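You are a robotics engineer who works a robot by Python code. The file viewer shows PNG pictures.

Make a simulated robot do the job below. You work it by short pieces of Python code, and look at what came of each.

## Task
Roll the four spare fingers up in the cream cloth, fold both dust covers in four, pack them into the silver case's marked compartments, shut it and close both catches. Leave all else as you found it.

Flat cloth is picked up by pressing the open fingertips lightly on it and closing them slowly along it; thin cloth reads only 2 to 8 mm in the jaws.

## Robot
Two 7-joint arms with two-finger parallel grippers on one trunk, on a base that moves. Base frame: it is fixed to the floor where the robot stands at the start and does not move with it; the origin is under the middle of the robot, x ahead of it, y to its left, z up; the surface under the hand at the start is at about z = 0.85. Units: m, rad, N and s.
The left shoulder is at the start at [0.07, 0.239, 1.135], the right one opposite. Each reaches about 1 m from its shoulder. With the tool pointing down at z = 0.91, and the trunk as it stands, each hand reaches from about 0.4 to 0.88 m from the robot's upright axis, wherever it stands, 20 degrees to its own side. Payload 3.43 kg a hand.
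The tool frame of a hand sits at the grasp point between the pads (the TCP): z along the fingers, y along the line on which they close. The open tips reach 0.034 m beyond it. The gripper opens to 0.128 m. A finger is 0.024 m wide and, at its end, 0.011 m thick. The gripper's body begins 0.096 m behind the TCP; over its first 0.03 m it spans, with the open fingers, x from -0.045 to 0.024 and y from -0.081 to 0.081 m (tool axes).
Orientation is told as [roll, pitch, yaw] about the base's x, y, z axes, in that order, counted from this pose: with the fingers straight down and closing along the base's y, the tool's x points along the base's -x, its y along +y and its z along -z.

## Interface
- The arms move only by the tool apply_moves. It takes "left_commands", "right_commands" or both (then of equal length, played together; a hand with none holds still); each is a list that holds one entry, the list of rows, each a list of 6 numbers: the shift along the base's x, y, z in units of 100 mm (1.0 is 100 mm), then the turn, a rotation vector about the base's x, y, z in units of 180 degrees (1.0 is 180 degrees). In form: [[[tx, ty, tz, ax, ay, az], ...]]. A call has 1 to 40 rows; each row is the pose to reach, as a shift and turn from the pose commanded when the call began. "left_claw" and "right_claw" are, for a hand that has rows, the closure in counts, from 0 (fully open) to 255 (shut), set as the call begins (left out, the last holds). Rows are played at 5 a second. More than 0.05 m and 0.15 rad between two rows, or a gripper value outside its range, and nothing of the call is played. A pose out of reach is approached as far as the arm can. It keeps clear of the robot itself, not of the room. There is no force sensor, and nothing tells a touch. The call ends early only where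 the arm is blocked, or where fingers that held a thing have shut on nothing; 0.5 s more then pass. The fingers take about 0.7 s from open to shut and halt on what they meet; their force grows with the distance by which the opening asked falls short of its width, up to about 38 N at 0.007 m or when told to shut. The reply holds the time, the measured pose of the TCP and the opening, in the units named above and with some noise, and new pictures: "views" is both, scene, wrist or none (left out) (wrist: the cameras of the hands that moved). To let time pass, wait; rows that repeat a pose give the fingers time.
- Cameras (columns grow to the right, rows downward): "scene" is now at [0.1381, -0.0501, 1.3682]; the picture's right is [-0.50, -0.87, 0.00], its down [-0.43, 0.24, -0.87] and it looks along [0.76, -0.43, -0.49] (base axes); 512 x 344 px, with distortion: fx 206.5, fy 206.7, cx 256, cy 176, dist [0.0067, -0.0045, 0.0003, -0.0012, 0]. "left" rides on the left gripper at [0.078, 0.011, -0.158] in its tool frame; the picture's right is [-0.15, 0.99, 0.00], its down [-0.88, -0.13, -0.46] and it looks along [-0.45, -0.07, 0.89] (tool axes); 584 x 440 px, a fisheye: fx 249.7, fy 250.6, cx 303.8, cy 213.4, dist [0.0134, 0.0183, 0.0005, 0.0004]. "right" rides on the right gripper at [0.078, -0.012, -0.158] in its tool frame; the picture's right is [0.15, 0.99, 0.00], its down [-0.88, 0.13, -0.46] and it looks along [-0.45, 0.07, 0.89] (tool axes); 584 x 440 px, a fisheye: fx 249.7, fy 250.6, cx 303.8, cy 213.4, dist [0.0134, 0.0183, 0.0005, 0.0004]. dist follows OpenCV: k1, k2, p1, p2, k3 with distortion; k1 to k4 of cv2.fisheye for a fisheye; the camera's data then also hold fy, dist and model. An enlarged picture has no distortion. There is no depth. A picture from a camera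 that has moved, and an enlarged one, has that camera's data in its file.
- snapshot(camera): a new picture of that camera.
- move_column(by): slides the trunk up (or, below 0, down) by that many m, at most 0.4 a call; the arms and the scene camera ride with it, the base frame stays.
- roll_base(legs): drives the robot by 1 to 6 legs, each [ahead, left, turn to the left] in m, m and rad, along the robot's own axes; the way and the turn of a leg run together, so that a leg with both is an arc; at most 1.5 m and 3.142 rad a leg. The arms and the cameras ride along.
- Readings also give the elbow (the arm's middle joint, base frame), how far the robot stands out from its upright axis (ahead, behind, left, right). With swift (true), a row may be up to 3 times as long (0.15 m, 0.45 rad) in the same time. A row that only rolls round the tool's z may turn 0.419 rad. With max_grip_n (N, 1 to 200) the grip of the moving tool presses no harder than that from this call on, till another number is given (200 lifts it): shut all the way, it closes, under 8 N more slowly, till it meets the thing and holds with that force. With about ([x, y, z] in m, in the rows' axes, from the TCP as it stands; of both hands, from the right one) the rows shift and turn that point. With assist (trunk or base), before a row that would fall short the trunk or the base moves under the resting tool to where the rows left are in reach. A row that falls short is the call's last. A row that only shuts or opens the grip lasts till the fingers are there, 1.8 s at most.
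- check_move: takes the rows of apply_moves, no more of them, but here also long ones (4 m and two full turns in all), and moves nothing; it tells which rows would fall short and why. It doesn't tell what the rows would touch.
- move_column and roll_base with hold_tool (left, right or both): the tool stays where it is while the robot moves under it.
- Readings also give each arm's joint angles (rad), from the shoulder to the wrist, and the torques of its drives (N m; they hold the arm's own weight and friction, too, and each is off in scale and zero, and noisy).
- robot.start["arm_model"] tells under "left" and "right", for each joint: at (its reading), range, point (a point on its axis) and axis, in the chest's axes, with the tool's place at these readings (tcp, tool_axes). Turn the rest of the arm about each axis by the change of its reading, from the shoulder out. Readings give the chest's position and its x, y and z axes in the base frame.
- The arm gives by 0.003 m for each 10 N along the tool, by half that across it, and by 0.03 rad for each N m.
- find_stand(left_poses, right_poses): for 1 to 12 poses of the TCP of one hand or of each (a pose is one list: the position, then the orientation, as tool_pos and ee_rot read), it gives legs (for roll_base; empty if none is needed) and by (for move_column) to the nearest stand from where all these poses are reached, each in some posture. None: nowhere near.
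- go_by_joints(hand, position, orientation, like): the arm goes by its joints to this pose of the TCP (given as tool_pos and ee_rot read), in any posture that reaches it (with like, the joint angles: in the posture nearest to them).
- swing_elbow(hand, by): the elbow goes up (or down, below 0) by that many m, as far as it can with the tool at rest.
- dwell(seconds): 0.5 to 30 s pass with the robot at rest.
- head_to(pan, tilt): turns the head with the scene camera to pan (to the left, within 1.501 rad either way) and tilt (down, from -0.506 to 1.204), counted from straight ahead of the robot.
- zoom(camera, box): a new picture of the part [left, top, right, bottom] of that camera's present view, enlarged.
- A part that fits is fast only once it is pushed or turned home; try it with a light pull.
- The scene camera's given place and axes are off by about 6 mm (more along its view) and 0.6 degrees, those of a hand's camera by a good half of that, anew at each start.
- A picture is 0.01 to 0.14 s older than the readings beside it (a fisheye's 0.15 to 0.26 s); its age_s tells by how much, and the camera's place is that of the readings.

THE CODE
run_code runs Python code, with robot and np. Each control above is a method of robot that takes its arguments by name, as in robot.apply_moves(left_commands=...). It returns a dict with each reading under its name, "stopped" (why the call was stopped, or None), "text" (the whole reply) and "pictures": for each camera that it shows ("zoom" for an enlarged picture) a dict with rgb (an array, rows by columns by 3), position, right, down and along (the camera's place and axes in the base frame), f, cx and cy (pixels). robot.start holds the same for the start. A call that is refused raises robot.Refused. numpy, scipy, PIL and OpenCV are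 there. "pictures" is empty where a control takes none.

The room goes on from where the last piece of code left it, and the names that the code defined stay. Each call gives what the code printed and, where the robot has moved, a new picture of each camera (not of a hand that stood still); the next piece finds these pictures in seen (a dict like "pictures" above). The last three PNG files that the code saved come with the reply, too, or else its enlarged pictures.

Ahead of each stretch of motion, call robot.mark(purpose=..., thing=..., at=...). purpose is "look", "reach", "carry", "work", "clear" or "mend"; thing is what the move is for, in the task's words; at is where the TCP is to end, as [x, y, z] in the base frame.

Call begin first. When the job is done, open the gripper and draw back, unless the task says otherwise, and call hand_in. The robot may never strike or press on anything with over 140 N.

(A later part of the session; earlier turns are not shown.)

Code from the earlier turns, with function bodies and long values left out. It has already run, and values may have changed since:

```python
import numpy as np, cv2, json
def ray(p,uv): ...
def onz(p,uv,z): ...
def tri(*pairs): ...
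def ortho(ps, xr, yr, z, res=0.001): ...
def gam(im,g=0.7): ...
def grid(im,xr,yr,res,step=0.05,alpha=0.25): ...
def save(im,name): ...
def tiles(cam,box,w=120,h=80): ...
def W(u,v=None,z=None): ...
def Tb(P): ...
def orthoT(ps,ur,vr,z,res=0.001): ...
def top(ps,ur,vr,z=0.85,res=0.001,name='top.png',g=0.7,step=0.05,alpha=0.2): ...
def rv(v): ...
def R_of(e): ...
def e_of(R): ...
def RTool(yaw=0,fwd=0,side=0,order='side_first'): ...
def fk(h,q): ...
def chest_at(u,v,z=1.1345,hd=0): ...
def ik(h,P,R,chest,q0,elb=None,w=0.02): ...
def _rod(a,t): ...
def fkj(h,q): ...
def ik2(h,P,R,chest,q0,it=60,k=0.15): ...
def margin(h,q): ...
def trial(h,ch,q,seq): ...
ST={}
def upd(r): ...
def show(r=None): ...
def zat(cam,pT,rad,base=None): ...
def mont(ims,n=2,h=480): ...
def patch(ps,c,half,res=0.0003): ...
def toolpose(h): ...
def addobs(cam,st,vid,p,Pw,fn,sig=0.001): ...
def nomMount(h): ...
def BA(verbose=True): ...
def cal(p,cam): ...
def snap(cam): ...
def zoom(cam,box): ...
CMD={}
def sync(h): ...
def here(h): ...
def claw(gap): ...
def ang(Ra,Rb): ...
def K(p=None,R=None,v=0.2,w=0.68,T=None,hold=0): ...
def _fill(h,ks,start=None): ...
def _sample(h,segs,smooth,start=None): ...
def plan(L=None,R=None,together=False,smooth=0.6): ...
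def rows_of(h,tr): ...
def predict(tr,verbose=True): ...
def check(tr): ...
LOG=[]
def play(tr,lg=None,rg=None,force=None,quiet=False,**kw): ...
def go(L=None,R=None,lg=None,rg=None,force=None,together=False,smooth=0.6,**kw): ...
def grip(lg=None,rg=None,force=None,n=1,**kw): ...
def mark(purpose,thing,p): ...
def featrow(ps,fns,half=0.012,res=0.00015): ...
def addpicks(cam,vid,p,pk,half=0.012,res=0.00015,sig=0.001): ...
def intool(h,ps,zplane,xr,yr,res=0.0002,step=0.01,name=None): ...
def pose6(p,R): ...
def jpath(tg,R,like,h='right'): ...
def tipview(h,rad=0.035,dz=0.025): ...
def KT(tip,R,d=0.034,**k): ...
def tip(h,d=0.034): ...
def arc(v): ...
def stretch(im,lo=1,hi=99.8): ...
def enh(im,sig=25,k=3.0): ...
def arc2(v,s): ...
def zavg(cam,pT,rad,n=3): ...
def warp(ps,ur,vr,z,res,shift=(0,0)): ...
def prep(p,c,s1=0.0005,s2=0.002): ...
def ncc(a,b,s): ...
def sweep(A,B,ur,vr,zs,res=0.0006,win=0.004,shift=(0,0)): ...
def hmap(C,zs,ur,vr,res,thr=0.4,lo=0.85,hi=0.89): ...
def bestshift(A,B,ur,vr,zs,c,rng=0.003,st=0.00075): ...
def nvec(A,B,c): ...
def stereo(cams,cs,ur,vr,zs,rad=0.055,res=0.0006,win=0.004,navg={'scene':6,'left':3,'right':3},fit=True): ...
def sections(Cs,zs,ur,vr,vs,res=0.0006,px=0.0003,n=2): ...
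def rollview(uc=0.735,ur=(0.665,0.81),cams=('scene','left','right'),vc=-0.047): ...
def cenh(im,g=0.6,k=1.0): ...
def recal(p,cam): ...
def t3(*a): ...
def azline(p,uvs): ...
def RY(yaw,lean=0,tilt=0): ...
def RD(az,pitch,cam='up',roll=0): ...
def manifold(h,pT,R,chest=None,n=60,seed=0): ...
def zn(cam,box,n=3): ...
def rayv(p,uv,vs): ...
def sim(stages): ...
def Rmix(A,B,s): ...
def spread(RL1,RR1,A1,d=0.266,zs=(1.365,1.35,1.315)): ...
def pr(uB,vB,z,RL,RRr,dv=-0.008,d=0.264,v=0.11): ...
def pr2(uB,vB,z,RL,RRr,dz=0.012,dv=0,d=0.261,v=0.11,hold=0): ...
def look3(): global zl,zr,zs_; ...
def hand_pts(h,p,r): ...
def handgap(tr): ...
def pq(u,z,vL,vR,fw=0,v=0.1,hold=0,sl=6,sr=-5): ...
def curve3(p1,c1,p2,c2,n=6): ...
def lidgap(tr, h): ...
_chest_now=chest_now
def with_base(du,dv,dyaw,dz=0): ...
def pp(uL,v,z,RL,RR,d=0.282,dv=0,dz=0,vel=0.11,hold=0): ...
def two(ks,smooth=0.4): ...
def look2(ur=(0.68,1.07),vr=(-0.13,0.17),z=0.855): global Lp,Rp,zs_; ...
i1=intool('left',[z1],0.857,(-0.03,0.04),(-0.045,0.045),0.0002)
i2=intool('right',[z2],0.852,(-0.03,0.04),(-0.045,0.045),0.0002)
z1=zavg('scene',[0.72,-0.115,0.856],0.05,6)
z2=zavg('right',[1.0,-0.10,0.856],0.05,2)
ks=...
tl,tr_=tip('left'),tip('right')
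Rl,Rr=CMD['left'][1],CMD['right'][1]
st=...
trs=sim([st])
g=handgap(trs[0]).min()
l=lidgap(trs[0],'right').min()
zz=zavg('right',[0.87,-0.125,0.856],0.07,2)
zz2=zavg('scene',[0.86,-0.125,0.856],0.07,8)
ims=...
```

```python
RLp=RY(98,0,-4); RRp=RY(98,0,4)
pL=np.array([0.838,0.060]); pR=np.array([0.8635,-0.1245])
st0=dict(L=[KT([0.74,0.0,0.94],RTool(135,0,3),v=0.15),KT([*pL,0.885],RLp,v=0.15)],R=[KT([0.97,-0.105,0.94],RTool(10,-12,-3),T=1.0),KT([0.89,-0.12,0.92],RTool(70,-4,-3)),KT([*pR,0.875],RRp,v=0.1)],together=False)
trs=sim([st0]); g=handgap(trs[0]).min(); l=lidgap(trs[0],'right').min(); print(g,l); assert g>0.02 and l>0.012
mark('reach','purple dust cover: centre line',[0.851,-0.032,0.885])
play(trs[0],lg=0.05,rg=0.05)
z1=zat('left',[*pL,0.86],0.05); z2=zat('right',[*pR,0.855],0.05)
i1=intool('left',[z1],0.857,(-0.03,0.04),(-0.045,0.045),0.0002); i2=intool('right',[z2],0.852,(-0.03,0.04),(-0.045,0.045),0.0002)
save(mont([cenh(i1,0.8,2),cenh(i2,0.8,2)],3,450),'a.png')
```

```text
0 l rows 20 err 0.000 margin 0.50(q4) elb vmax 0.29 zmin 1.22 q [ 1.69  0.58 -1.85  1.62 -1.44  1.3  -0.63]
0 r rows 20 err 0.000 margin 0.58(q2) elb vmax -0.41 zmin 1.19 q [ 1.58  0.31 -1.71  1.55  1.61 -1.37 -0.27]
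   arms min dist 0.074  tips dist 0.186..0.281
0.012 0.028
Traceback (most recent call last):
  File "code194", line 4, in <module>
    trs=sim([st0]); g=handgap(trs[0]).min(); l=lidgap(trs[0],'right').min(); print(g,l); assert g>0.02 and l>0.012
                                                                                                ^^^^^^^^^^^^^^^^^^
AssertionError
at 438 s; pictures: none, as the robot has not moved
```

```python
st0=dict(L=[KT([0.71,-0.03,0.94],RTool(145,-5,3),v=0.15),KT([0.76,0.06,0.93],RTool(115,-3,4),v=0.15),KT([*pL,0.885],RLp,v=0.12)],R=[KT([0.985,-0.105,0.94],RTool(15,-10,-3),T=1.0),KT([0.90,-0.125,0.92],RTool(70,-4,-3)),KT([*pR,0.875],RRp,v=0.1)],together=False)
trs=sim([st0]); g=handgap(trs[0]); l=lidgap(trs[0],'right').min(); print(g,l); assert g.min()>0.02 and l>0.012
mark('reach','purple dust cover: centre line',[0.851,-0.032,0.885])
play(trs[0],lg=0.05,rg=0.05)
z1=zat('left',[*pL,0.86],0.05); z2=zat('right',[*pR,0.855],0.05)
i1=intool('left',[z1],0.857,(-0.03,0.04),(-0.045,0.045),0.0002); i2=intool('right',[z2],0.852,(-0.03,0.04),(-0.045,0.045),0.0002)
save(mont([cenh(i1,0.8,2),cenh(i2,0.8,2)],3,450),'a.png')
```

```text
0 l rows 19 err 0.000 margin 0.37(q4) elb vmax 0.32 zmin 1.23 q [ 1.71  0.58 -1.88  1.62 -1.42  1.28 -0.64]
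0 r rows 19 err 0.000 margin 0.58(q2) elb vmax -0.41 zmin 1.19 q [ 1.58  0.31 -1.71  1.55  1.6  -1.37 -0.27]
   arms min dist 0.104  tips dist 0.187..0.284
[0.057 0.048 0.04  0.048 0.066 0.083 0.097 0.092 0.082 0.072 0.057 0.035 0.026 0.032 0.046 0.054 0.06  0.058 0.058] 0.02
l at [0.8382 0.0617 0.9182] err mm [ 0.5 -0.7 -0.7] 0.009 gap 0.0505 elb [0.58 0.28 1.27] q [ 1.81  0.55 -2.04  1.63 -1.32  1.16 -0.66] t 442.8
r at [ 0.864  -0.1275  0.9088] err mm [ 0.2 -0.6 -0.1] 0.006 gap 0.0505 elb [ 0.79 -0.47  1.21] q [ 1.63  0.31 -1.78  1.56  1.64 -1.32 -0.26] t 442.8
at 443 s; pictures: scene, right, left, a.png
```

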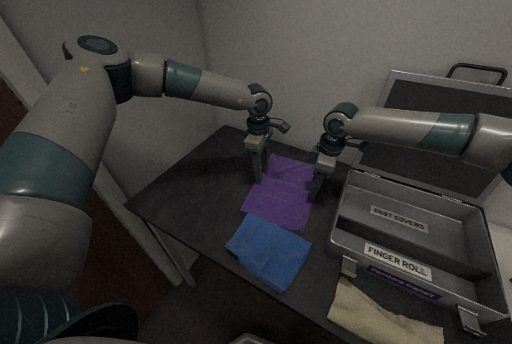

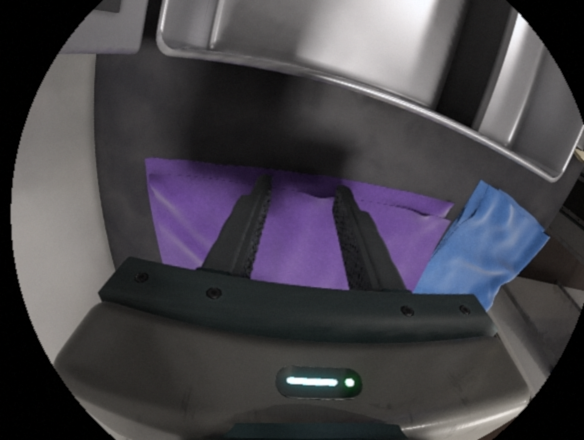

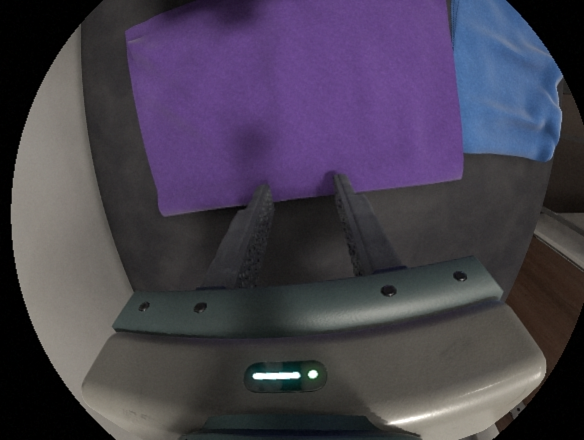

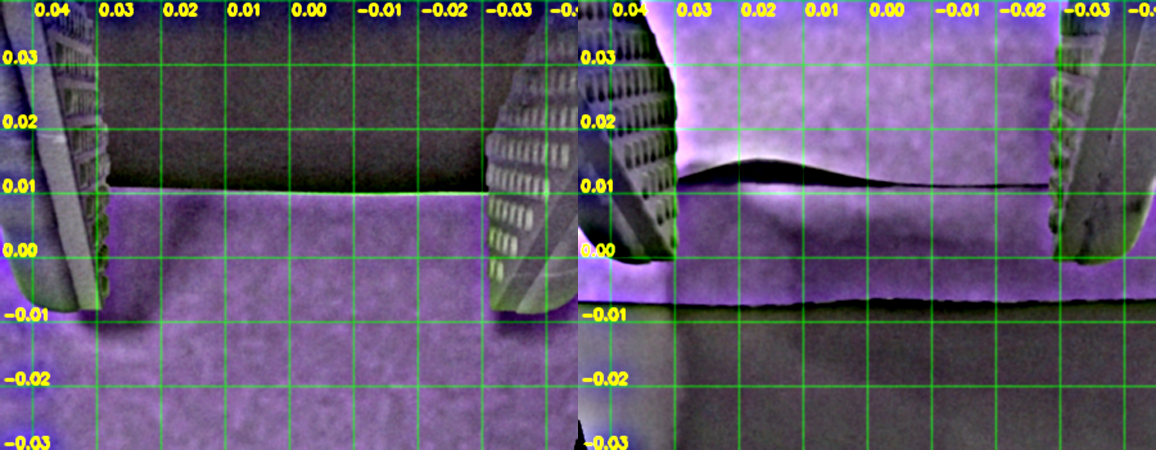

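```python
pL=np.array([0.8385,0.0555]); pR=np.array([0.8633,-0.1228])
go(L=[KT([*pL,0.8500],RLp,v=0.05)],R=[KT([*pR,0.8492],RRp,v=0.05)],together=True,smooth=0.3)
grip(lg=0,rg=0,force=30)
z1=tipview('left',0.04); z2=tipview('right',0.04)
save(mont([cenh(z1['rgb'],0.5,1),cenh(z2['rgb'],0.45,1)],3,500),'a.png')
```

```text
l at [0.839  0.0572 0.8857] err mm [ 0.9 -0.7  1.8] 0.006 gap 0.0505 elb [0.59 0.27 1.25] q [ 1.77  0.52 -2.08  1.62 -1.35  1.1  -0.65] t 444.5
r at [ 0.8637 -0.1254  0.8868] err mm [ 0.1 -0.3  3.7] 0.007 gap 0.0505 elb [ 0.79 -0.47  1.19] q [ 1.6   0.3  -1.79  1.54  1.62 -1.3  -0.27] t 444.5
l at [0.839  0.0564 0.8858] err mm [ 0.8 -1.4  1.9] 0.006 gap 0.0096 elb [0.59 0.27 1.25] q [ 1.78  0.52 -2.08  1.62 -1.36  1.1  -0.65] t 446.3
r at [ 0.8634 -0.1249  0.8868] err mm [-0.2  0.2  3.7] 0.007 gap 0.003 elb [ 0.79 -0.46  1.19] q [ 1.6   0.3  -1.79  1.54  1.62 -1.3  -0.27] t 446.3
at 446 s; pictures: scene, right, left, a.png
```

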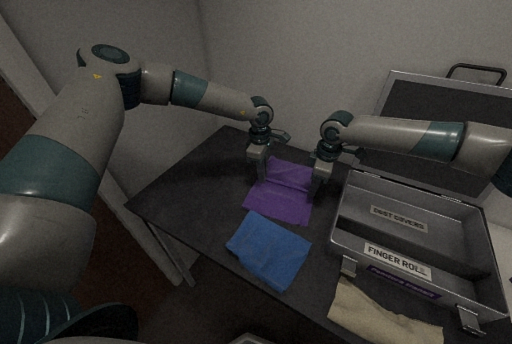

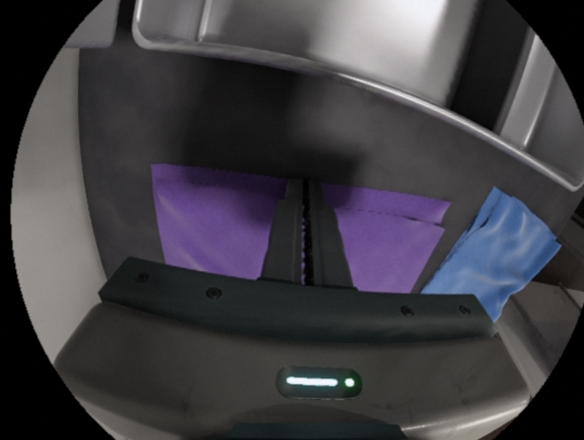

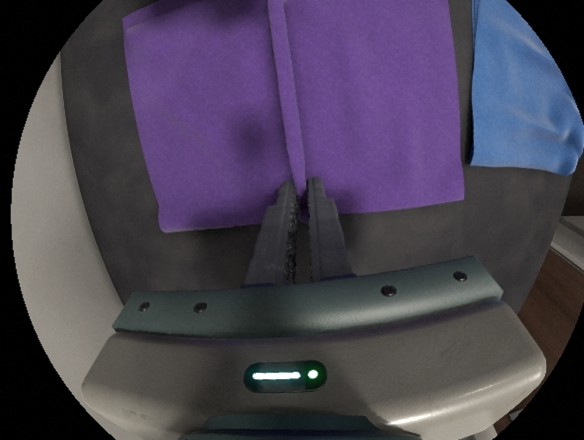

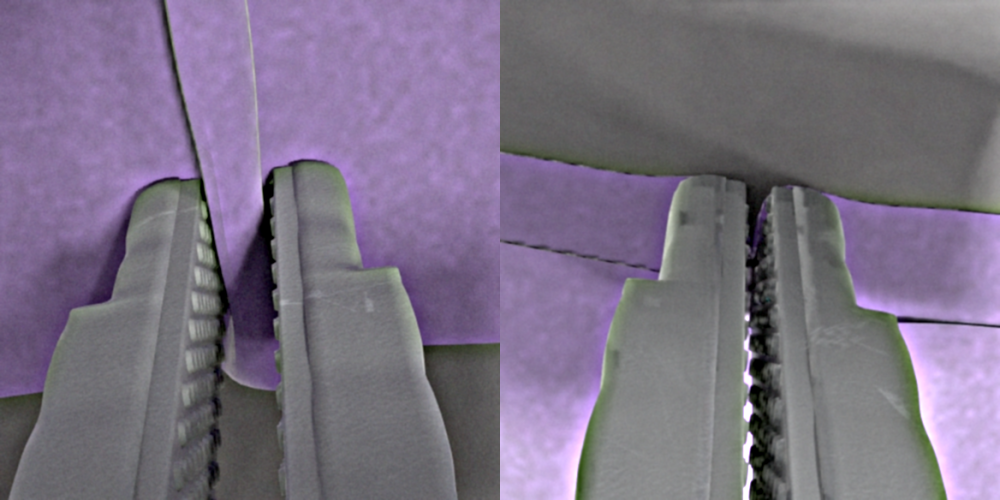

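```python
mark('work','purple dust cover: second fold',[0.94,-0.01,1.04])
go(L=[KT([0.848,0.058,0.892],RLp,v=0.07)],R=[KT([0.869,-0.1225,0.892],RRp,v=0.07)],together=True,smooth=0.3)
z2=tipview('right',0.09); z1=zavg('scene',[0.865,-0.12,0.87],0.08,3)
save(mont([cenh(z2['rgb'],0.45,1),cenh(z1['rgb'],0.45,1)],3,500),'a.png')
```

```text
l at [0.8483 0.0592 0.9259] err mm [ 0.6 -1.2 -0. ] 0.007 gap 0.0092 elb [0.59 0.28 1.27] q [ 1.83  0.53 -2.04  1.6  -1.3   1.17 -0.68] t 448.3
r at [ 0.8692 -0.1252  0.9259] err mm [-0.2 -0.4 -0. ] 0.007 gap 0.003 elb [ 0.79 -0.47  1.22] q [ 1.67  0.3  -1.77  1.54  1.68 -1.34 -0.28] t 448.3
at 448 s; pictures: scene, right, left, a.png
```

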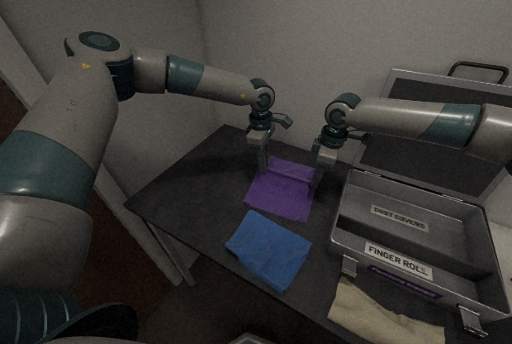

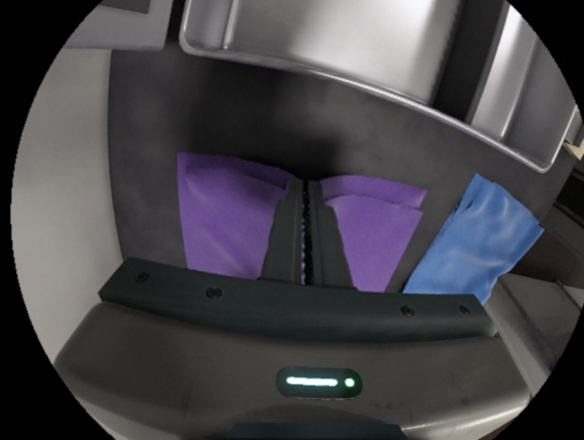

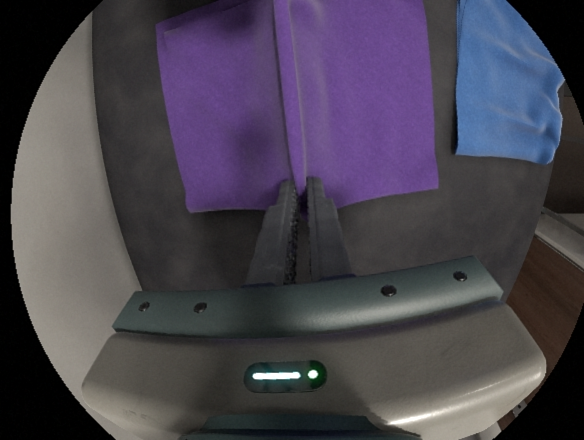

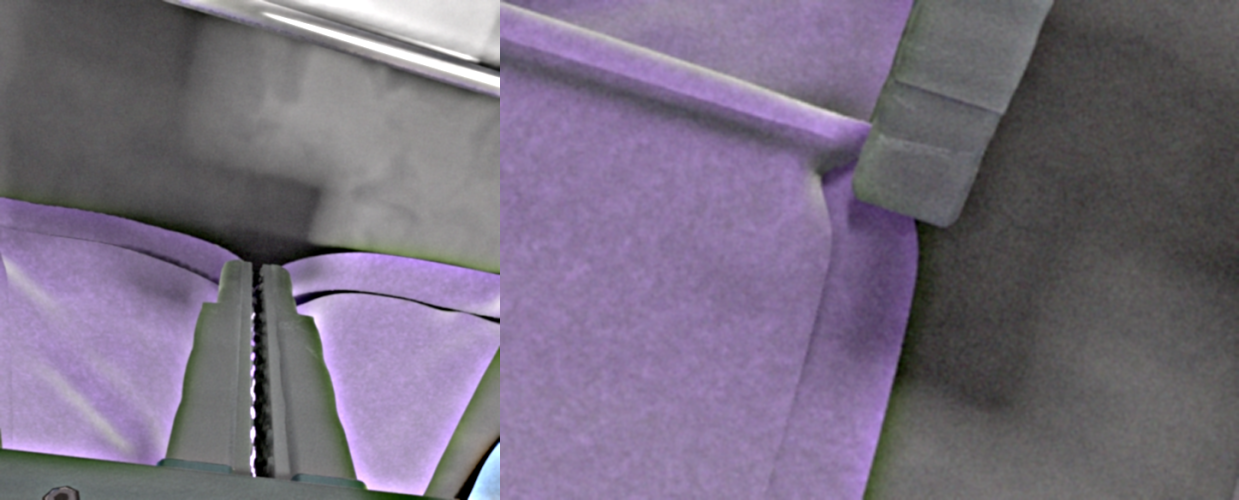

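```python
import inspect
show()
```

```text
l tcp [0.8483 0.0592 0.9259] gap 0.0092 q [ 1.83  0.53 -2.04  1.6  -1.3   1.17 -0.68] elb [0.588 0.276 1.269]
r tcp [ 0.8692 -0.1252  0.9259] gap 0.003 q [ 1.67  0.3  -1.77  1.54  1.68 -1.34 -0.28] elb [ 0.788 -0.466  1.219]
t 448.3 stopped None
at 448 s; pictures: none, as the robot has not moved
```

```python
s=snap('scene'); l=snap('left'); r_=snap('right')
save(mont([gam(s['rgb'],0.7),gam(l['rgb'],0.7),gam(r_['rgb'],0.7)],3,400),'a.png')
print(tip('left'),tip('right'))
print(LOG[-1][:1500])
```

```text
[0.848 0.058 0.892] [ 0.869  -0.1225  0.892 ]
time_s: 448.3
left_tool_pos: [0.8449, -0.0964, 0.9259]
left_ee_rot: [-0.002, 0.077, 1.527]
left_finger_gap: 0.0092
left_joint angles: [1.827, 0.531, -2.039, 1.6, -1.302, 1.173, -0.677]
left_joint torques: [28.79, 0.83, 9.61, -0.05, -0.04, 0.08, -0.36]
left_elbow: [0.628, 0.164, 1.269]
right_tool_pos: [0.8318, -0.2815, 0.9259]
right_ee_rot: [0.0, -0.063, 1.529]
right_finger_gap: 0.003
right_joint angles: [1.667, 0.3, -1.773, 1.543, 1.682, -1.337, -0.283]
right_joint torques: [26.54, 0.61, 9.63, -2.35, -0.13, -0.38, -0.01]
right_elbow: [0.69, -0.602, 1.219]
left joints allow a turn about the tool's z of: [2.269, -3.84]
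right joints allow a turn about the tool's z of: [3.316, -2.618]
trunk travel left (down, up): [-0.669, 0.271]
robot x, y, heading: [0.1942, -0.2781, 0.029]
stands out: [0.72, 0.3, 0.52, 0.41]
chest position: [0.1999, -0.2782, 1.1851]
chest axes: [[0.9997, 0.0254, -0.0049], [-0.0254, 0.9997, -0.0005], [0.0049, 0.0007, 1.0]]
head pan, tilt: [0.302, 0.782]
at 448 s; pictures: a.png
```

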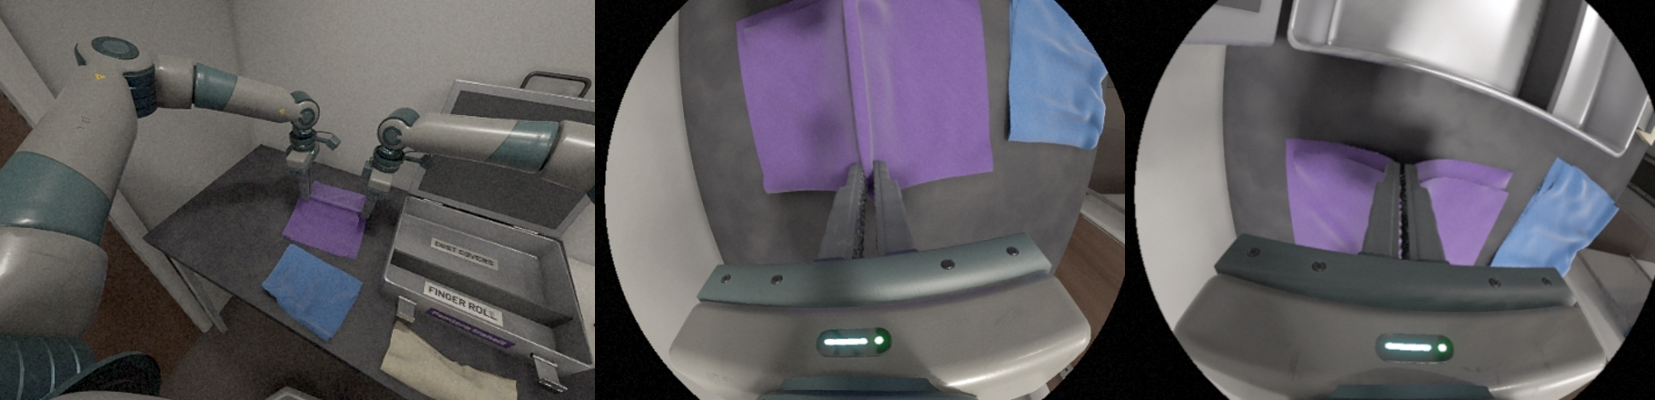

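```python
def pr(uL,vL,uR,vR,z,yaw,fw,sl,sr,v=0.12,hold=0): return KT([uL,vL,z],RTool(yaw,fw,sl),v=v,hold=hold),KT([uR,vR,z],RTool(yaw,fw,sr),v=v,hold=hold)
print(np.round(Tb(CMD['left'][1][:,2]),3),np.round(Tb(CMD['right'][1][:,2]),3))
sA=two([pr(0.872,0.066,0.884,-0.115,0.955,94,-3,4,-4),pr(0.945,0.08,0.945,-0.1015,1.010,90,-8,5,-5)],smooth=0.5)
sB=two([pq(0.87,0.974,0.08,-0.1015,-8,sl=5),pq(0.80,0.917,0.08,-0.1015,-10,sl=5),pq(0.755,0.863,0.08,-0.1015,-12,sl=5,v=0.08)],smooth=0.4)
trs=sim([sA,sB])
for t in trs: print(handgap(t).min(),lidgap(t,'right').min())
```

```text
[ 0.01  -0.069 -0.998] [-0.01   0.069 -0.998]
0 l rows 10 err 0.000 margin 0.54(q3) elb vmax 0.28 zmin 1.26 q [ 1.85  0.46 -1.84  1.26 -1.29  1.35 -1.03]
0 r rows 10 err 0.000 margin 0.57(q6) elb vmax -0.44 zmin 1.22 q [ 1.79  0.24 -1.68  1.33  1.68 -1.44 -0.29]
   arms min dist 0.131  tips dist 0.181..0.182
1 l rows 16 err 0.000 margin 0.43(q4) elb vmax 0.37 zmin 1.20 q [ 1.67  0.84 -1.87  2.08 -1.77  1.16 -0.5 ]
1 r rows 16 err 0.000 margin 0.52(q4) elb vmax -0.44 zmin 1.20 q [ 1.63  0.25 -1.81  1.99  1.3  -1.34  0.42]
   arms min dist 0.138  tips dist 0.181..0.182
0.055 0.074
0.062 0.075
at 448 s; pictures: none, as the robot has not moved
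```

```python
mark('work','purple dust cover (second fold)',[0.94,0.08,1.044])
play(trs[0])
zz=zavg('scene',[0.94,-0.01,0.93],0.17,3); l=snap('left'); r_=snap('right')
save(mont([gam(zz['rgb'],0.6),gam(l['rgb'],0.7),gam(r_['rgb'],0.7)],3,440),'a.png')
```

```text
l at [0.9417 0.0812 1.0429] err mm [ 1.4 -1.8 -0.6] 0.007 gap 0.0092 elb [0.6  0.25 1.3 ] q [ 1.89  0.46 -1.92  1.27 -1.23  1.31 -1.04] t 450.7
r at [ 0.9413 -0.1059  1.0426] err mm [ 1.  -1.5 -0.9] 0.010 gap 0.003 elb [ 0.78 -0.44  1.28] q [ 1.8   0.24 -1.71  1.34  1.7  -1.42 -0.28] t 450.7
at 453 s; pictures: scene, right, left, a.png
```

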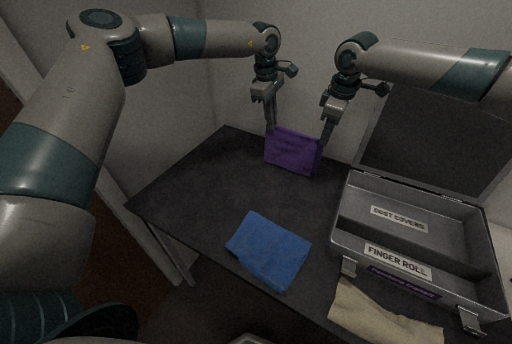

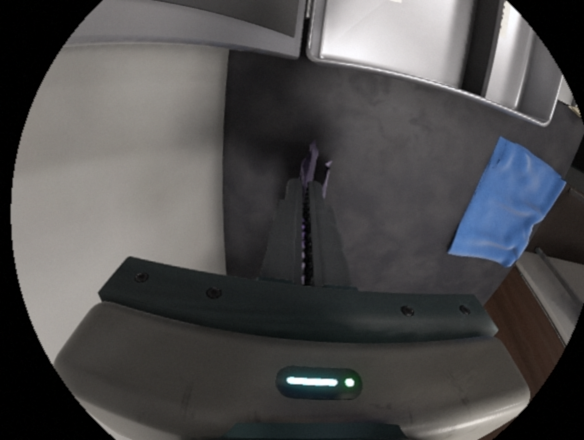

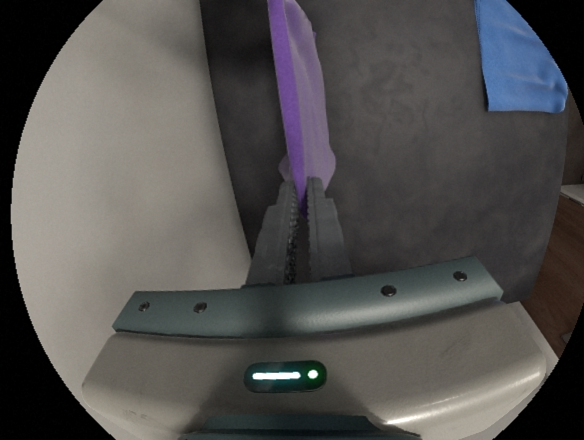

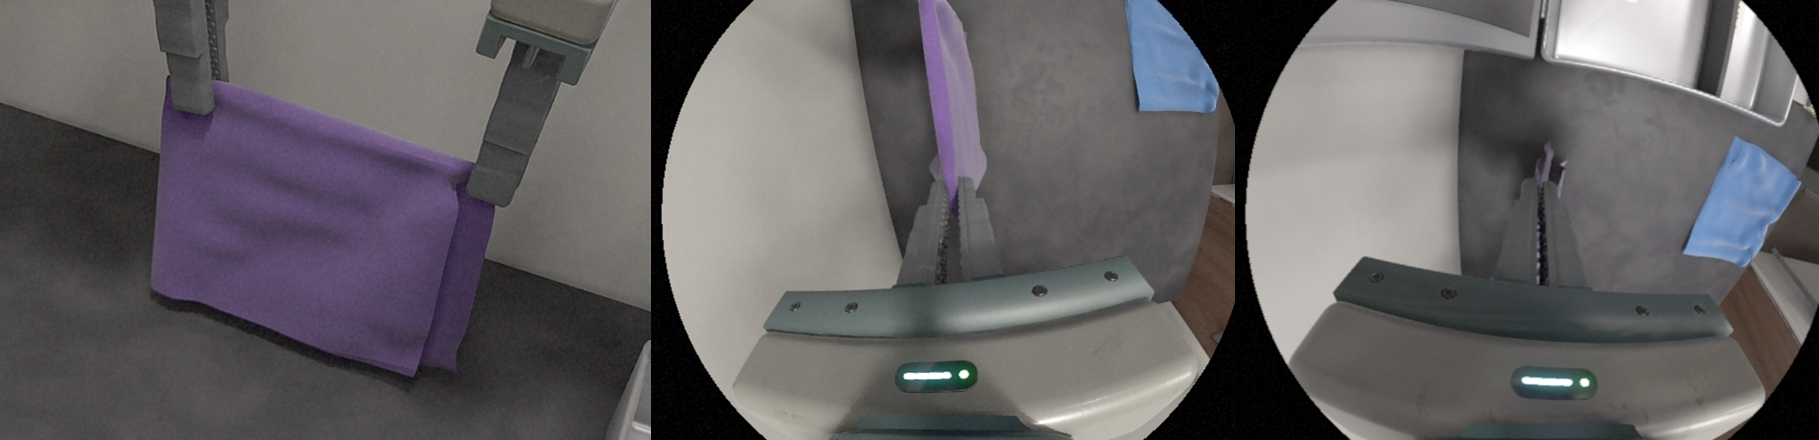

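```python
vL,vR=0.08,-0.1015
sB=two([pq(0.93,0.993,vL,vR,-8,sl=5),pq(0.885,0.976,vL,vR,-8,sl=5),pq(0.815,0.926,vL,vR,-11,sl=5),pq(0.752,0.864,vL,vR,-14,sl=5,v=0.08)],smooth=0.4)
trs=sim([sB]); print(handgap(trs[0]).min(),lidgap(trs[0],'right').min())
```

```text
0 l rows 16 err 0.000 margin 0.40(q4) elb vmax 0.37 zmin 1.22 q [ 1.7   0.85 -1.93  2.12 -1.82  1.11 -0.46]
0 r rows 16 err 0.000 margin 0.49(q4) elb vmax -0.44 zmin 1.21 q [ 1.65  0.23 -1.84  2.02  1.26 -1.34  0.47]
   arms min dist 0.138  tips dist 0.181..0.182
0.062 0.075
at 453 s; pictures: none, as the robot has not moved
```

```python
mark('work','purple dust cover (second fold)',[0.745,0.08,0.897])
play(trs[0])
look2((0.66,0.98),(-0.17,0.15))
zz=zavg('scene',[0.82,-0.01,0.87],0.15,3); save(gam(zz['rgb'],0.6),'a.png')
```

```text
l at [0.7439 0.0818 0.8965] err mm [ 0.1 -1.1 -0.4] 0.005 gap 0.0092 elb [0.5  0.36 1.26] q [ 1.85  0.8  -2.13  2.13 -1.8   0.98 -0.42] t 456.6
r at [ 0.7442 -0.1054  0.8965] err mm [ 0.4 -0.9 -0.4] 0.010 gap 0.003 elb [ 0.79 -0.43  1.23] q [ 1.69  0.22 -1.88  2.02  1.28 -1.3   0.49] t 456.6
at 457 s; pictures: scene, right, left, b.png, a.png
```

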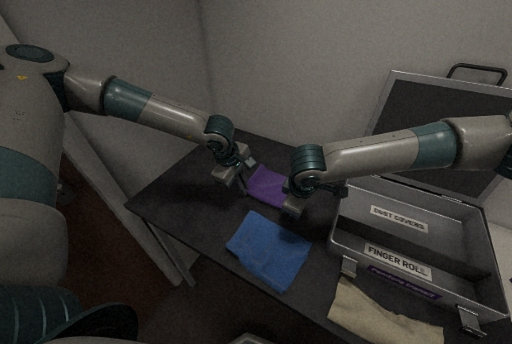

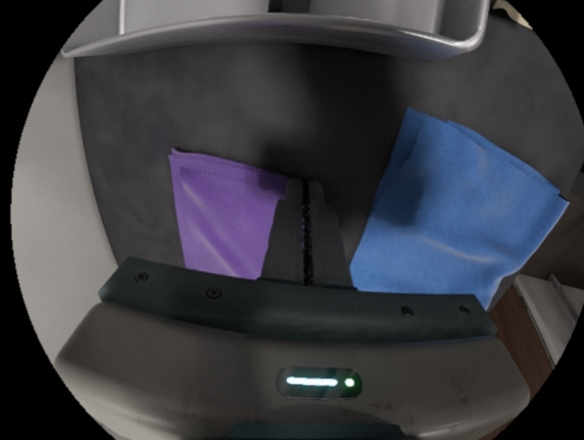

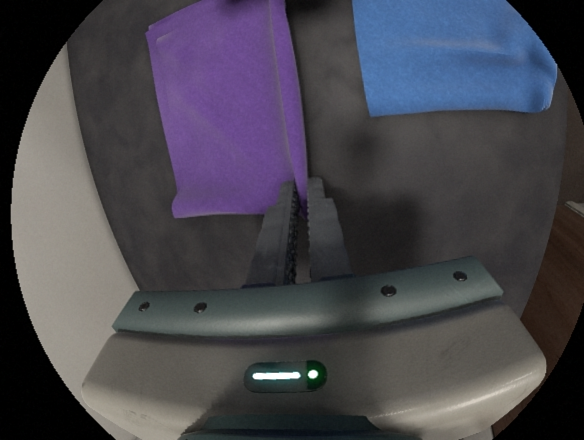

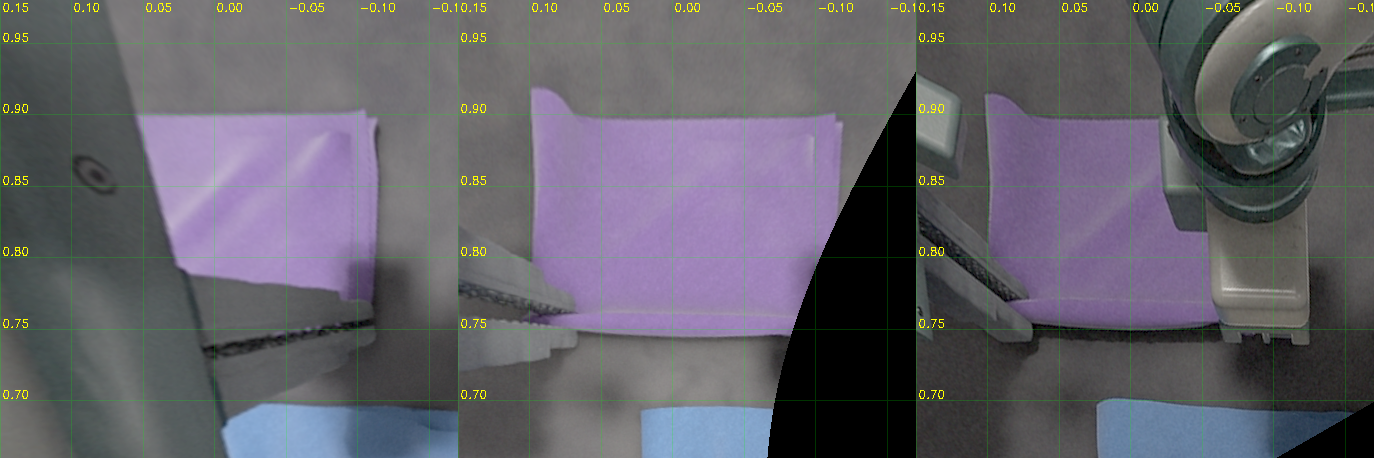

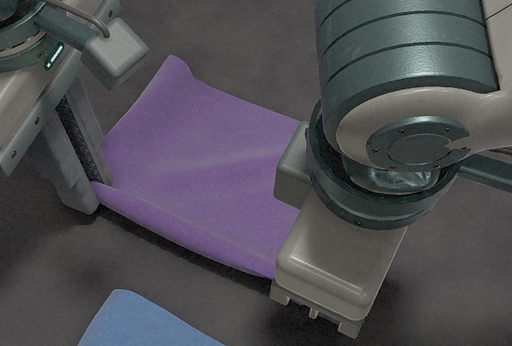

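```python
a=zavg('left',[0.89,0.08,0.86],0.05,3); b=zavg('scene',[0.89,0.08,0.86],0.05,4); c=zavg('right',[0.85,-0.10,0.86],0.07,3)
save(mont([gam(x['rgb'],0.55) for x in(a,b,c)],3,440),'a.png')
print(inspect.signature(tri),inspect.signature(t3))
```

```text
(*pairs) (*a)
at 457 s; pictures: a.png
```

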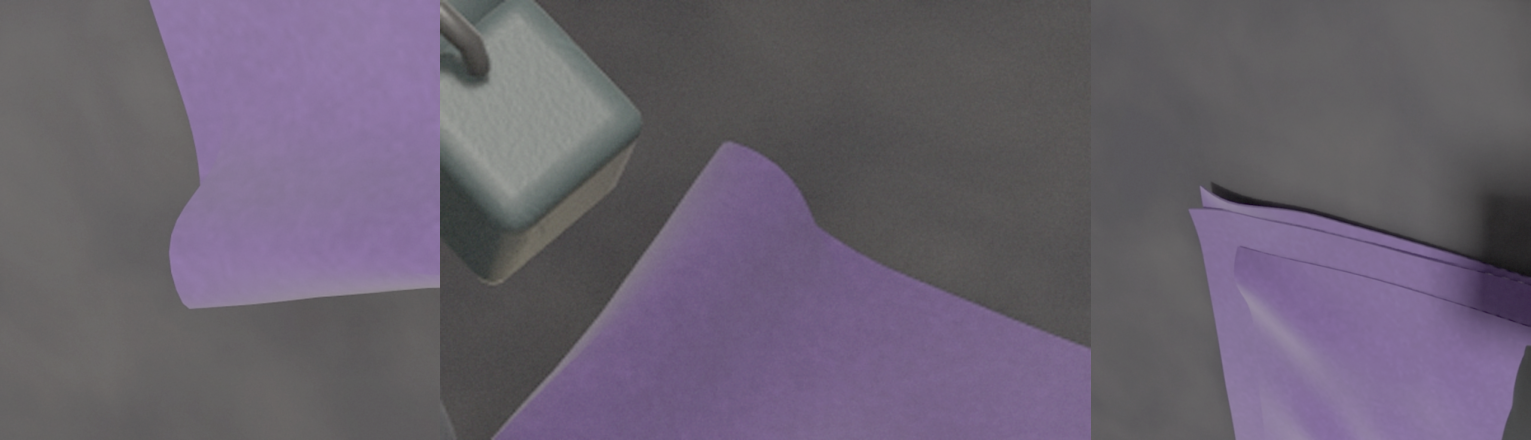

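```python
print(Tb(_chest_now()[0]))
```

```text
[ 0.2464 -0.2367  1.1888]
at 457 s; pictures: none, as the robot has not moved
```

```python
def P2(u,vL,vR,z,fw=0,sl=4,sr=-4,yaw=90,v=0.15,hold=0,du=0): return KT([u,vL,z],RTool(yaw,fw,sl),v=v,hold=hold),KT([u+du,vR,z],RTool(yaw,fw,sr),v=v,hold=hold)
def seq():
    return [two([P2(0.745,0.08,-0.10,0.93,-10,hold=1.0),P2(0.56,0.0,-0.178,0.91),P2(0.56,0.0,-0.178,0.85)]),
     two([P2(0.60,0.0,-0.178,1.08),P2(0.72,-0.255,-0.433,1.08),P2(0.74,-0.255,-0.433,1.02),P2(0.92,-0.25,-0.428,0.94,-22),P2(0.955,-0.25,-0.428,0.868,-25)]),
     two([P2(0.92,-0.25,-0.428,0.98,-22),P2(0.755,0.08,-0.10,0.96),P2(0.755,0.08,-0.10,0.85)]),
     two([P2(0.78,0.08,-0.10,1.08),P2(0.72,-0.37,-0.55,1.08),P2(0.74,-0.37,-0.55,1.02),P2(0.92,-0.365,-0.545,0.94,-22),P2(0.955,-0.365,-0.545,0.868,-25)]),
     two([P2(0.92,-0.365,-0.545,0.98,-22),P2(0.568,-0.32,-0.48,0.97),P2(0.568,-0.32,-0.48,0.85)]),
     two([P2(0.568,-0.32,-0.48,0.98),P2(0.735,-0.32,-0.48,0.98),P2(0.735,-0.32,-0.48,0.865)])]
for cand in [(-0.07,-0.02,-8,0),(-0.07,-0.05,-4,0),(-0.07,0.0,-12,0.05)]:
    print('==',cand)
    chest_now=lambda c=cand: with_base(*c)
    try: sim(seq())
    finally: chest_now=_chest_now
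```

```text
== (-0.07, -0.02, -8, 0)
0 l rows 18 err 0.000 margin 0.08(q4) elb vmax 0.34 zmin 1.20 q [ 1.68  0.94 -1.95  2.42 -1.74  1.27 -0.16]
0 r rows 18 err 0.000 margin 0.34(q4) elb vmax -0.45 zmin 1.19 q [ 1.59  0.17 -1.8   2.16  1.42 -1.31  0.5 ]
   arms min dist 0.128  tips dist 0.178..0.181
1 l rows 31 err 0.000 margin 0.10(q4) elb vmax 0.34 zmin 1.20 q [ 1.62  0.11 -1.88  1.26 -1.83  1.05 -0.38]
1 r rows 31 err 0.000 margin 0.35(q4) elb vmax -0.50 zmin 1.17 q [ 1.51  0.67 -1.69  1.58  1.17 -1.13 -0.5 ]
   arms min dist 0.128  tips dist 0.178..0.178
2 l rows 22 err 0.000 margin 0.52(q2) elb vmax 0.32 zmin 1.19 q [ 1.6   0.87 -1.81  1.75 -1.54  1.31 -0.77]
2 r rows 22 err 0.000 margin 0.45(q2) elb vmax -0.45 zmin 1.16 q [ 1.51  0.05 -1.67  1.43  1.53 -1.39 -0.11]
   arms min dist 0.128  tips dist 0.178..0.180
3 l rows 36 err 0.000 margin 0.25(q2) elb vmax 0.32 zmin 1.19 q [ 1.6  -0.16 -1.9   0.99 -1.75  1.06 -0.39]
3 r rows 36 err 0.000 margin 0.29(q6) elb vmax -0.44 zmin 1.16 q [ 1.49  0.87 -1.65  1.56  1.24 -1.07 -0.72]
   arms min dist 0.130  tips dist 0.180..0.180
4 l rows 22 err 0.000 margin 0.25(q2) elb vmax 0.03 zmin 1.19 q [ 1.64  0.06 -1.84  2.07 -1.66  1.24  0.37]
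4 r rows 22 err 0.012 margin 0.03(q4) elb vmax -0.77 zmin 1.16 q [ 1.46  1.06 -1.71  2.48  1.35 -1.4  -0.06]
   arms min dist 0.110  tips dist 0.160..0.180
5 l rows 16 err 0.000 margin 0.43(q4) elb vmax 0.04 zmin 1.20 q [ 1.62  0.08 -1.78  1.58 -1.51  1.3  -0.15]
5 r rows 16 err 0.012 margin 0.03(q4) elb vmax -0.79 zmin 1.16 q [ 1.52  0.92 -1.66  1.98  1.52 -1.4  -0.44]
   arms min dist 0.110  tips dist 0.160..0.160
== (-0.07, -0.05, -4, 0)
0 l rows 18 err 0.000 margin 0.14(q4) elb vmax 0.33 zmin 1.21 q [ 1.69  0.93 -1.95  2.36 -1.71  1.25 -0.28]
0 r rows 18 err 0.000 margin 0.36(q4) elb vmax -0.45 zmin 1.19 q [ 1.59  0.17 -1.8   2.14  1.42 -1.31  0.56]
   arms min dist 0.128  tips dist 0.178..0.181
1 l rows 31 err 0.000 margin 0.16(q4) elb vmax 0.32 zmin 1.20 q [ 1.61  0.08 -1.87  1.22 -1.8   1.03 -0.45]
1 r rows 31 err 0.000 margin 0.37(q4) elb vmax -0.50 zmin 1.17 q [ 1.52  0.72 -1.7   1.63  1.15 -1.15 -0.42]
   arms min dist 0.128  tips dist 0.178..0.178
2 l rows 22 err 0.000 margin 0.48(q2) elb vmax 0.29 zmin 1.19 q [ 1.6   0.81 -1.8   1.66 -1.52  1.32 -0.87]
2 r rows 22 err 0.000 margin 0.47(q2) elb vmax -0.45 zmin 1.16 q [ 1.51  0.07 -1.67  1.42  1.53 -1.39 -0.07]
   arms min dist 0.128  tips dist 0.178..0.180
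3 l rows 36 err 0.000 margin 0.22(q2) elb vmax 0.29 zmin 1.19 q [ 1.6  -0.19 -1.89  0.97 -1.74  1.04 -0.45]
3 r rows 36 err 0.000 margin 0.29(q6) elb vmax -0.44 zmin 1.16 q [ 1.49  0.93 -1.66  1.64  1.2  -1.09 -0.63]
   arms min dist 0.130  tips dist 0.180..0.180
4 l rows 22 err 0.000 margin 0.22(q2) elb vmax 0.03 zmin 1.19 q [ 1.64  0.07 -1.84  2.08 -1.66  1.24  0.31]
4 r rows 22 err 0.029 margin 0.03(q4) elb vmax -0.79 zmin 1.16 q [ 1.45  1.06 -1.71  2.48  1.33 -1.41  0.06]
   arms min dist 0.111  tips dist 0.160..0.180
5 l rows 16 err 0.000 margin 0.42(q4) elb vmax 0.03 zmin 1.20 q [ 1.62  0.06 -1.78  1.57 -1.51  1.3  -0.21]
5 r rows 16 err 0.029 margin 0.03(q4) elb vmax -0.80 zmin 1.16 q [ 1.52  0.95 -1.66  2.04  1.51 -1.4  -0.35]
   arms min dist 0.110  tips dist 0.160..0.160
== (-0.07, 0.0, -12, 0.05)
0 l rows 18 err 0.000 margin 0.05(q4) elb vmax 0.36 zmin 1.21 q [ 1.53  0.97 -1.96  2.43 -1.91  1.25 -0.06]
0 r rows 18 err 0.000 margin 0.37(q4) elb vmax -0.45 zmin 1.20 q [ 1.49  0.15 -1.85  2.12  1.31 -1.3   0.44]
   arms min dist 0.128  tips dist 0.178..0.181
1 l rows 31 err 0.000 margin 0.07(q4) elb vmax 0.35 zmin 1.21 q [ 1.53  0.16 -1.87  1.28 -1.93  1.04 -0.3 ]
1 r rows 31 err 0.000 margin 0.38(q4) elb vmax -0.51 zmin 1.18 q [ 1.43  0.59 -1.69  1.48  1.13 -1.05 -0.56]
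   arms min dist 0.128  tips dist 0.178..0.178
2 l rows 22 err 0.000 margin 0.57(q2) elb vmax 0.33 zmin 1.21 q [ 1.51  0.93 -1.8   1.79 -1.63  1.25 -0.7 ]
2 r rows 22 err 0.000 margin 0.40(q2) elb vmax -0.44 zmin 1.17 q [ 1.41 -0.   -1.68  1.37  1.45 -1.37 -0.18]
   arms min dist 0.128  tips dist 0.178..0.180
3 l rows 36 err 0.000 margin 0.29(q2) elb vmax 0.33 zmin 1.20 q [ 1.52 -0.11 -1.89  0.99 -1.85  1.04 -0.33]
3 r rows 36 err 0.000 margin 0.36(q6) elb vmax -0.44 zmin 1.17 q [ 1.39  0.77 -1.62  1.45  1.21 -1.01 -0.8 ]
   arms min dist 0.130  tips dist 0.180..0.180
4 l rows 22 err 0.000 margin 0.30(q2) elb vmax 0.02 zmin 1.21 q [ 1.52  0.08 -1.87  2.04 -1.79  1.27  0.43]
4 r rows 22 err 0.000 margin 0.05(q4) elb vmax -0.75 zmin 1.17 q [ 1.32  1.02 -1.7   2.4   1.24 -1.37 -0.16]
   arms min dist 0.110  tips dist 0.160..0.180
5 l rows 16 err 0.000 margin 0.42(q4) elb vmax 0.03 zmin 1.21 q [ 1.52  0.12 -1.79  1.58 -1.61  1.28 -0.1 ]
5 r rows 16 err 0.000 margin 0.05(q4) elb vmax -0.77 zmin 1.18 q [ 1.41  0.85 -1.64  1.9   1.44 -1.36 -0.51]
   arms min dist 0.110  tips dist 0.160..0.160
at 457 s; pictures: none, as the robot has not moved
```

```python
for cand in [(-0.10,-0.01,-9,0)]:
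    chest_now=lambda c=cand: with_base(*c)
    try: sim(seq())
    finally: chest_now=_chest_now
vL,vR=0.08,-0.1015
s=two([pq(0.752,0.864,vL,vR,-14,sl=5,hold=0.3),pq(0.738,0.872,vL,vR,-12,sl=5,v=0.06),pq(0.725,0.955,vL-0.002,vR+0.002,-2,sl=4,sr=-4,v=0.15)],smooth=0.4)
trs=sim([s])
mark('clear','purple dust cover',[0.725,0.08,0.99])
play(trs[0],lg=0.026,rg=0.026,force=200)
look2((0.50,0.95),(-0.22,0.14))
```

```text
0 l rows 18 err 0.000 margin 0.16(q4) elb vmax 0.34 zmin 1.21 q [ 1.68  0.91 -1.95  2.34 -1.71  1.25 -0.19]
0 r rows 18 err 0.000 margin 0.40(q4) elb vmax -0.45 zmin 1.19 q [ 1.59  0.2  -1.8   2.1   1.45 -1.3   0.39]
   arms min dist 0.128  tips dist 0.178..0.181
1 l rows 31 err 0.000 margin 0.17(q4) elb vmax 0.33 zmin 1.19 q [ 1.6   0.07 -1.87  1.12 -1.78  1.03 -0.48]
1 r rows 31 err 0.000 margin 0.37(q6) elb vmax -0.51 zmin 1.16 q [ 1.51  0.61 -1.68  1.43  1.22 -1.1  -0.61]
   arms min dist 0.128  tips dist 0.178..0.178
2 l rows 22 err 0.000 margin 0.48(q2) elb vmax 0.31 zmin 1.19 q [ 1.59  0.83 -1.79  1.66 -1.52  1.32 -0.8 ]
2 r rows 22 err 0.000 margin 0.43(q2) elb vmax -0.44 zmin 1.16 q [ 1.5   0.03 -1.66  1.32  1.54 -1.39 -0.22]
   arms min dist 0.128  tips dist 0.178..0.180
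3 l rows 36 err 0.000 margin 0.19(q2) elb vmax 0.31 zmin 1.18 q [ 1.57 -0.21 -1.88  0.79 -1.7   1.05 -0.53]
3 r rows 36 err 0.000 margin 0.29(q6) elb vmax -0.42 zmin 1.16 q [ 1.48  0.79 -1.63  1.41  1.29 -1.06 -0.83]
   arms min dist 0.130  tips dist 0.180..0.180
4 l rows 22 err 0.000 margin 0.20(q2) elb vmax 0.03 zmin 1.18 q [ 1.63  0.07 -1.83  1.98 -1.64  1.25  0.29]
4 r rows 22 err 0.000 margin 0.10(q4) elb vmax -0.75 zmin 1.16 q [ 1.47  1.05 -1.69  2.39  1.39 -1.39 -0.17]
   arms min dist 0.110  tips dist 0.160..0.180
5 l rows 16 err 0.000 margin 0.46(q2) elb vmax 0.04 zmin 1.20 q [ 1.61  0.06 -1.77  1.46 -1.5   1.31 -0.23]
5 r rows 16 err 0.000 margin 0.10(q4) elb vmax -0.77 zmin 1.16 q [ 1.52  0.87 -1.65  1.86  1.54 -1.4  -0.53]
   arms min dist 0.110  tips dist 0.160..0.160
0 l rows 8 err 0.000 margin 0.39(q4) elb vmax 0.36 zmin 1.25 q [ 1.92  0.79 -1.94  2.04 -1.39  1.29 -0.6 ]
0 r rows 8 err 0.000 margin 0.49(q4) elb vmax -0.43 zmin 1.22 q [ 1.76  0.26 -1.7   1.94  1.66 -1.37  0.31]
   arms min dist 0.127  tips dist 0.178..0.182
l at [0.7245 0.0804 0.9882] err mm [ 0.7  0.  -0.7] 0.004 gap 0.0264 elb [0.5  0.34 1.32] q [ 2.01  0.77 -2.06  2.05 -1.35  1.2  -0.61] t 459.1
r at [ 0.7243 -0.1028  0.9882] err mm [ 0.5 -1.  -0.7] 0.009 gap 0.0257 elb [ 0.78 -0.45  1.27] q [ 1.78  0.26 -1.71  1.96  1.66 -1.36  0.31] t 459.1
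at 459 s; pictures: scene, right, left, b.png
```

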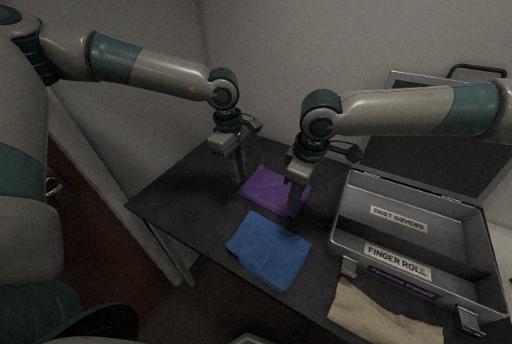

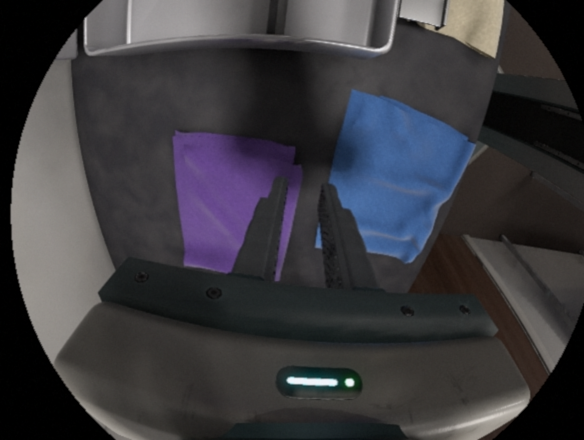

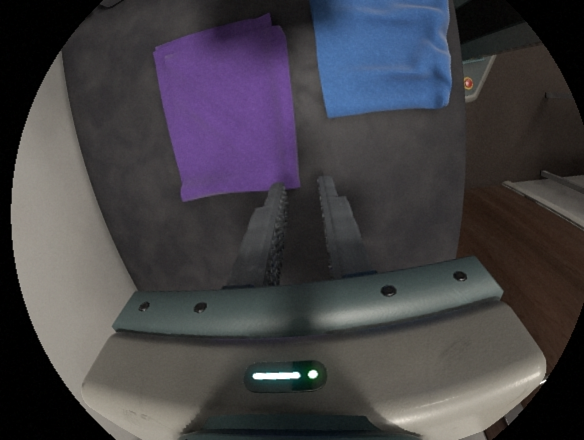

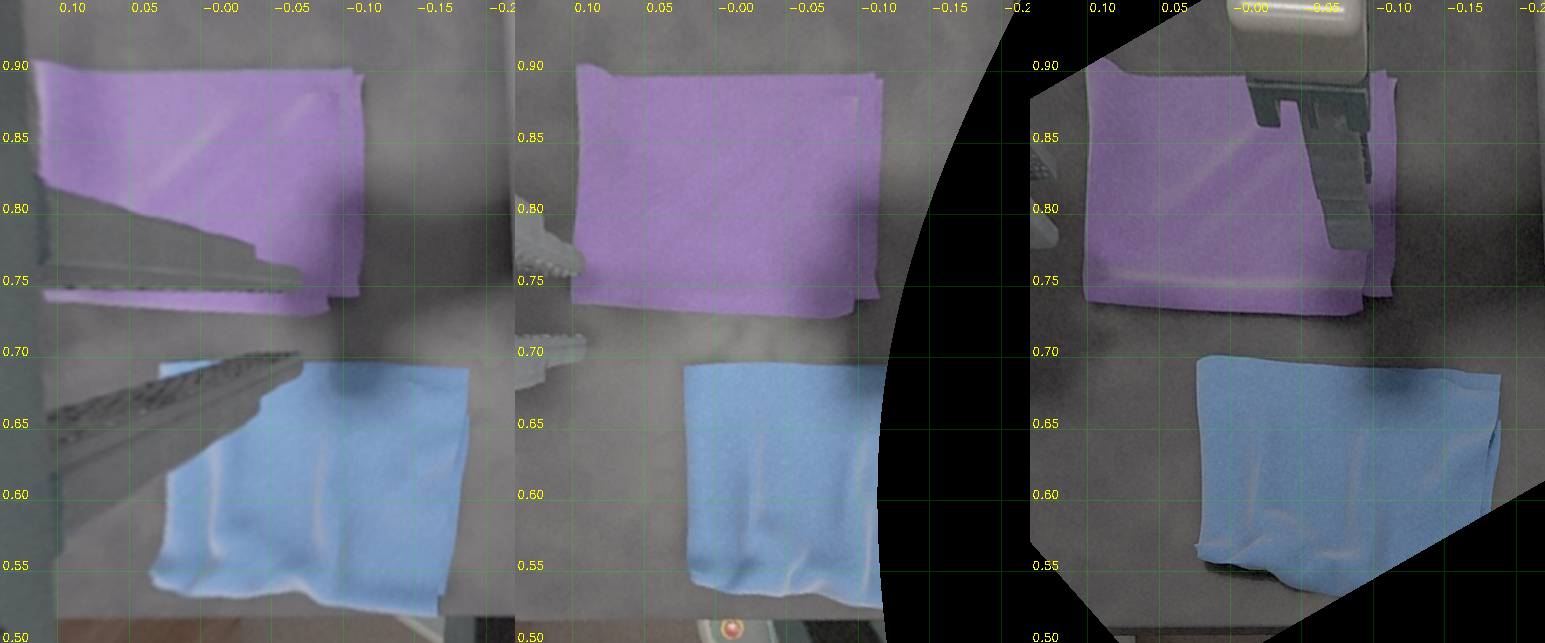

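```python
mark('reach','blue dust cover',[0.66,-0.01,0.99])
r=upd(robot.roll_base(legs=[[-0.10,0.003,-0.157]])); print(r['stopped'],ST['robot x, y, heading'],Tb(_chest_now()[0]))
sync('left'); sync('right'); show()
look2((0.48,0.74),(-0.23,0.07))
```

```text
None [0.0994, -0.2696, -0.128] [ 0.1488 -0.247   1.1898]
l tcp [ 0.6702 -0.008   0.9879] gap 0.0264 q [ 2.01  0.77 -2.06  2.05 -1.35  1.2  -0.61] elb [0.489 0.287 1.317]
r tcp [ 0.6419 -0.1888  0.9876] gap 0.0257 q [ 1.78  0.26 -1.71  1.95  1.67 -1.36  0.31] elb [ 0.644 -0.539  1.273]
t 461.0 stopped None
at 461 s; pictures: scene, right, left, b.png
```

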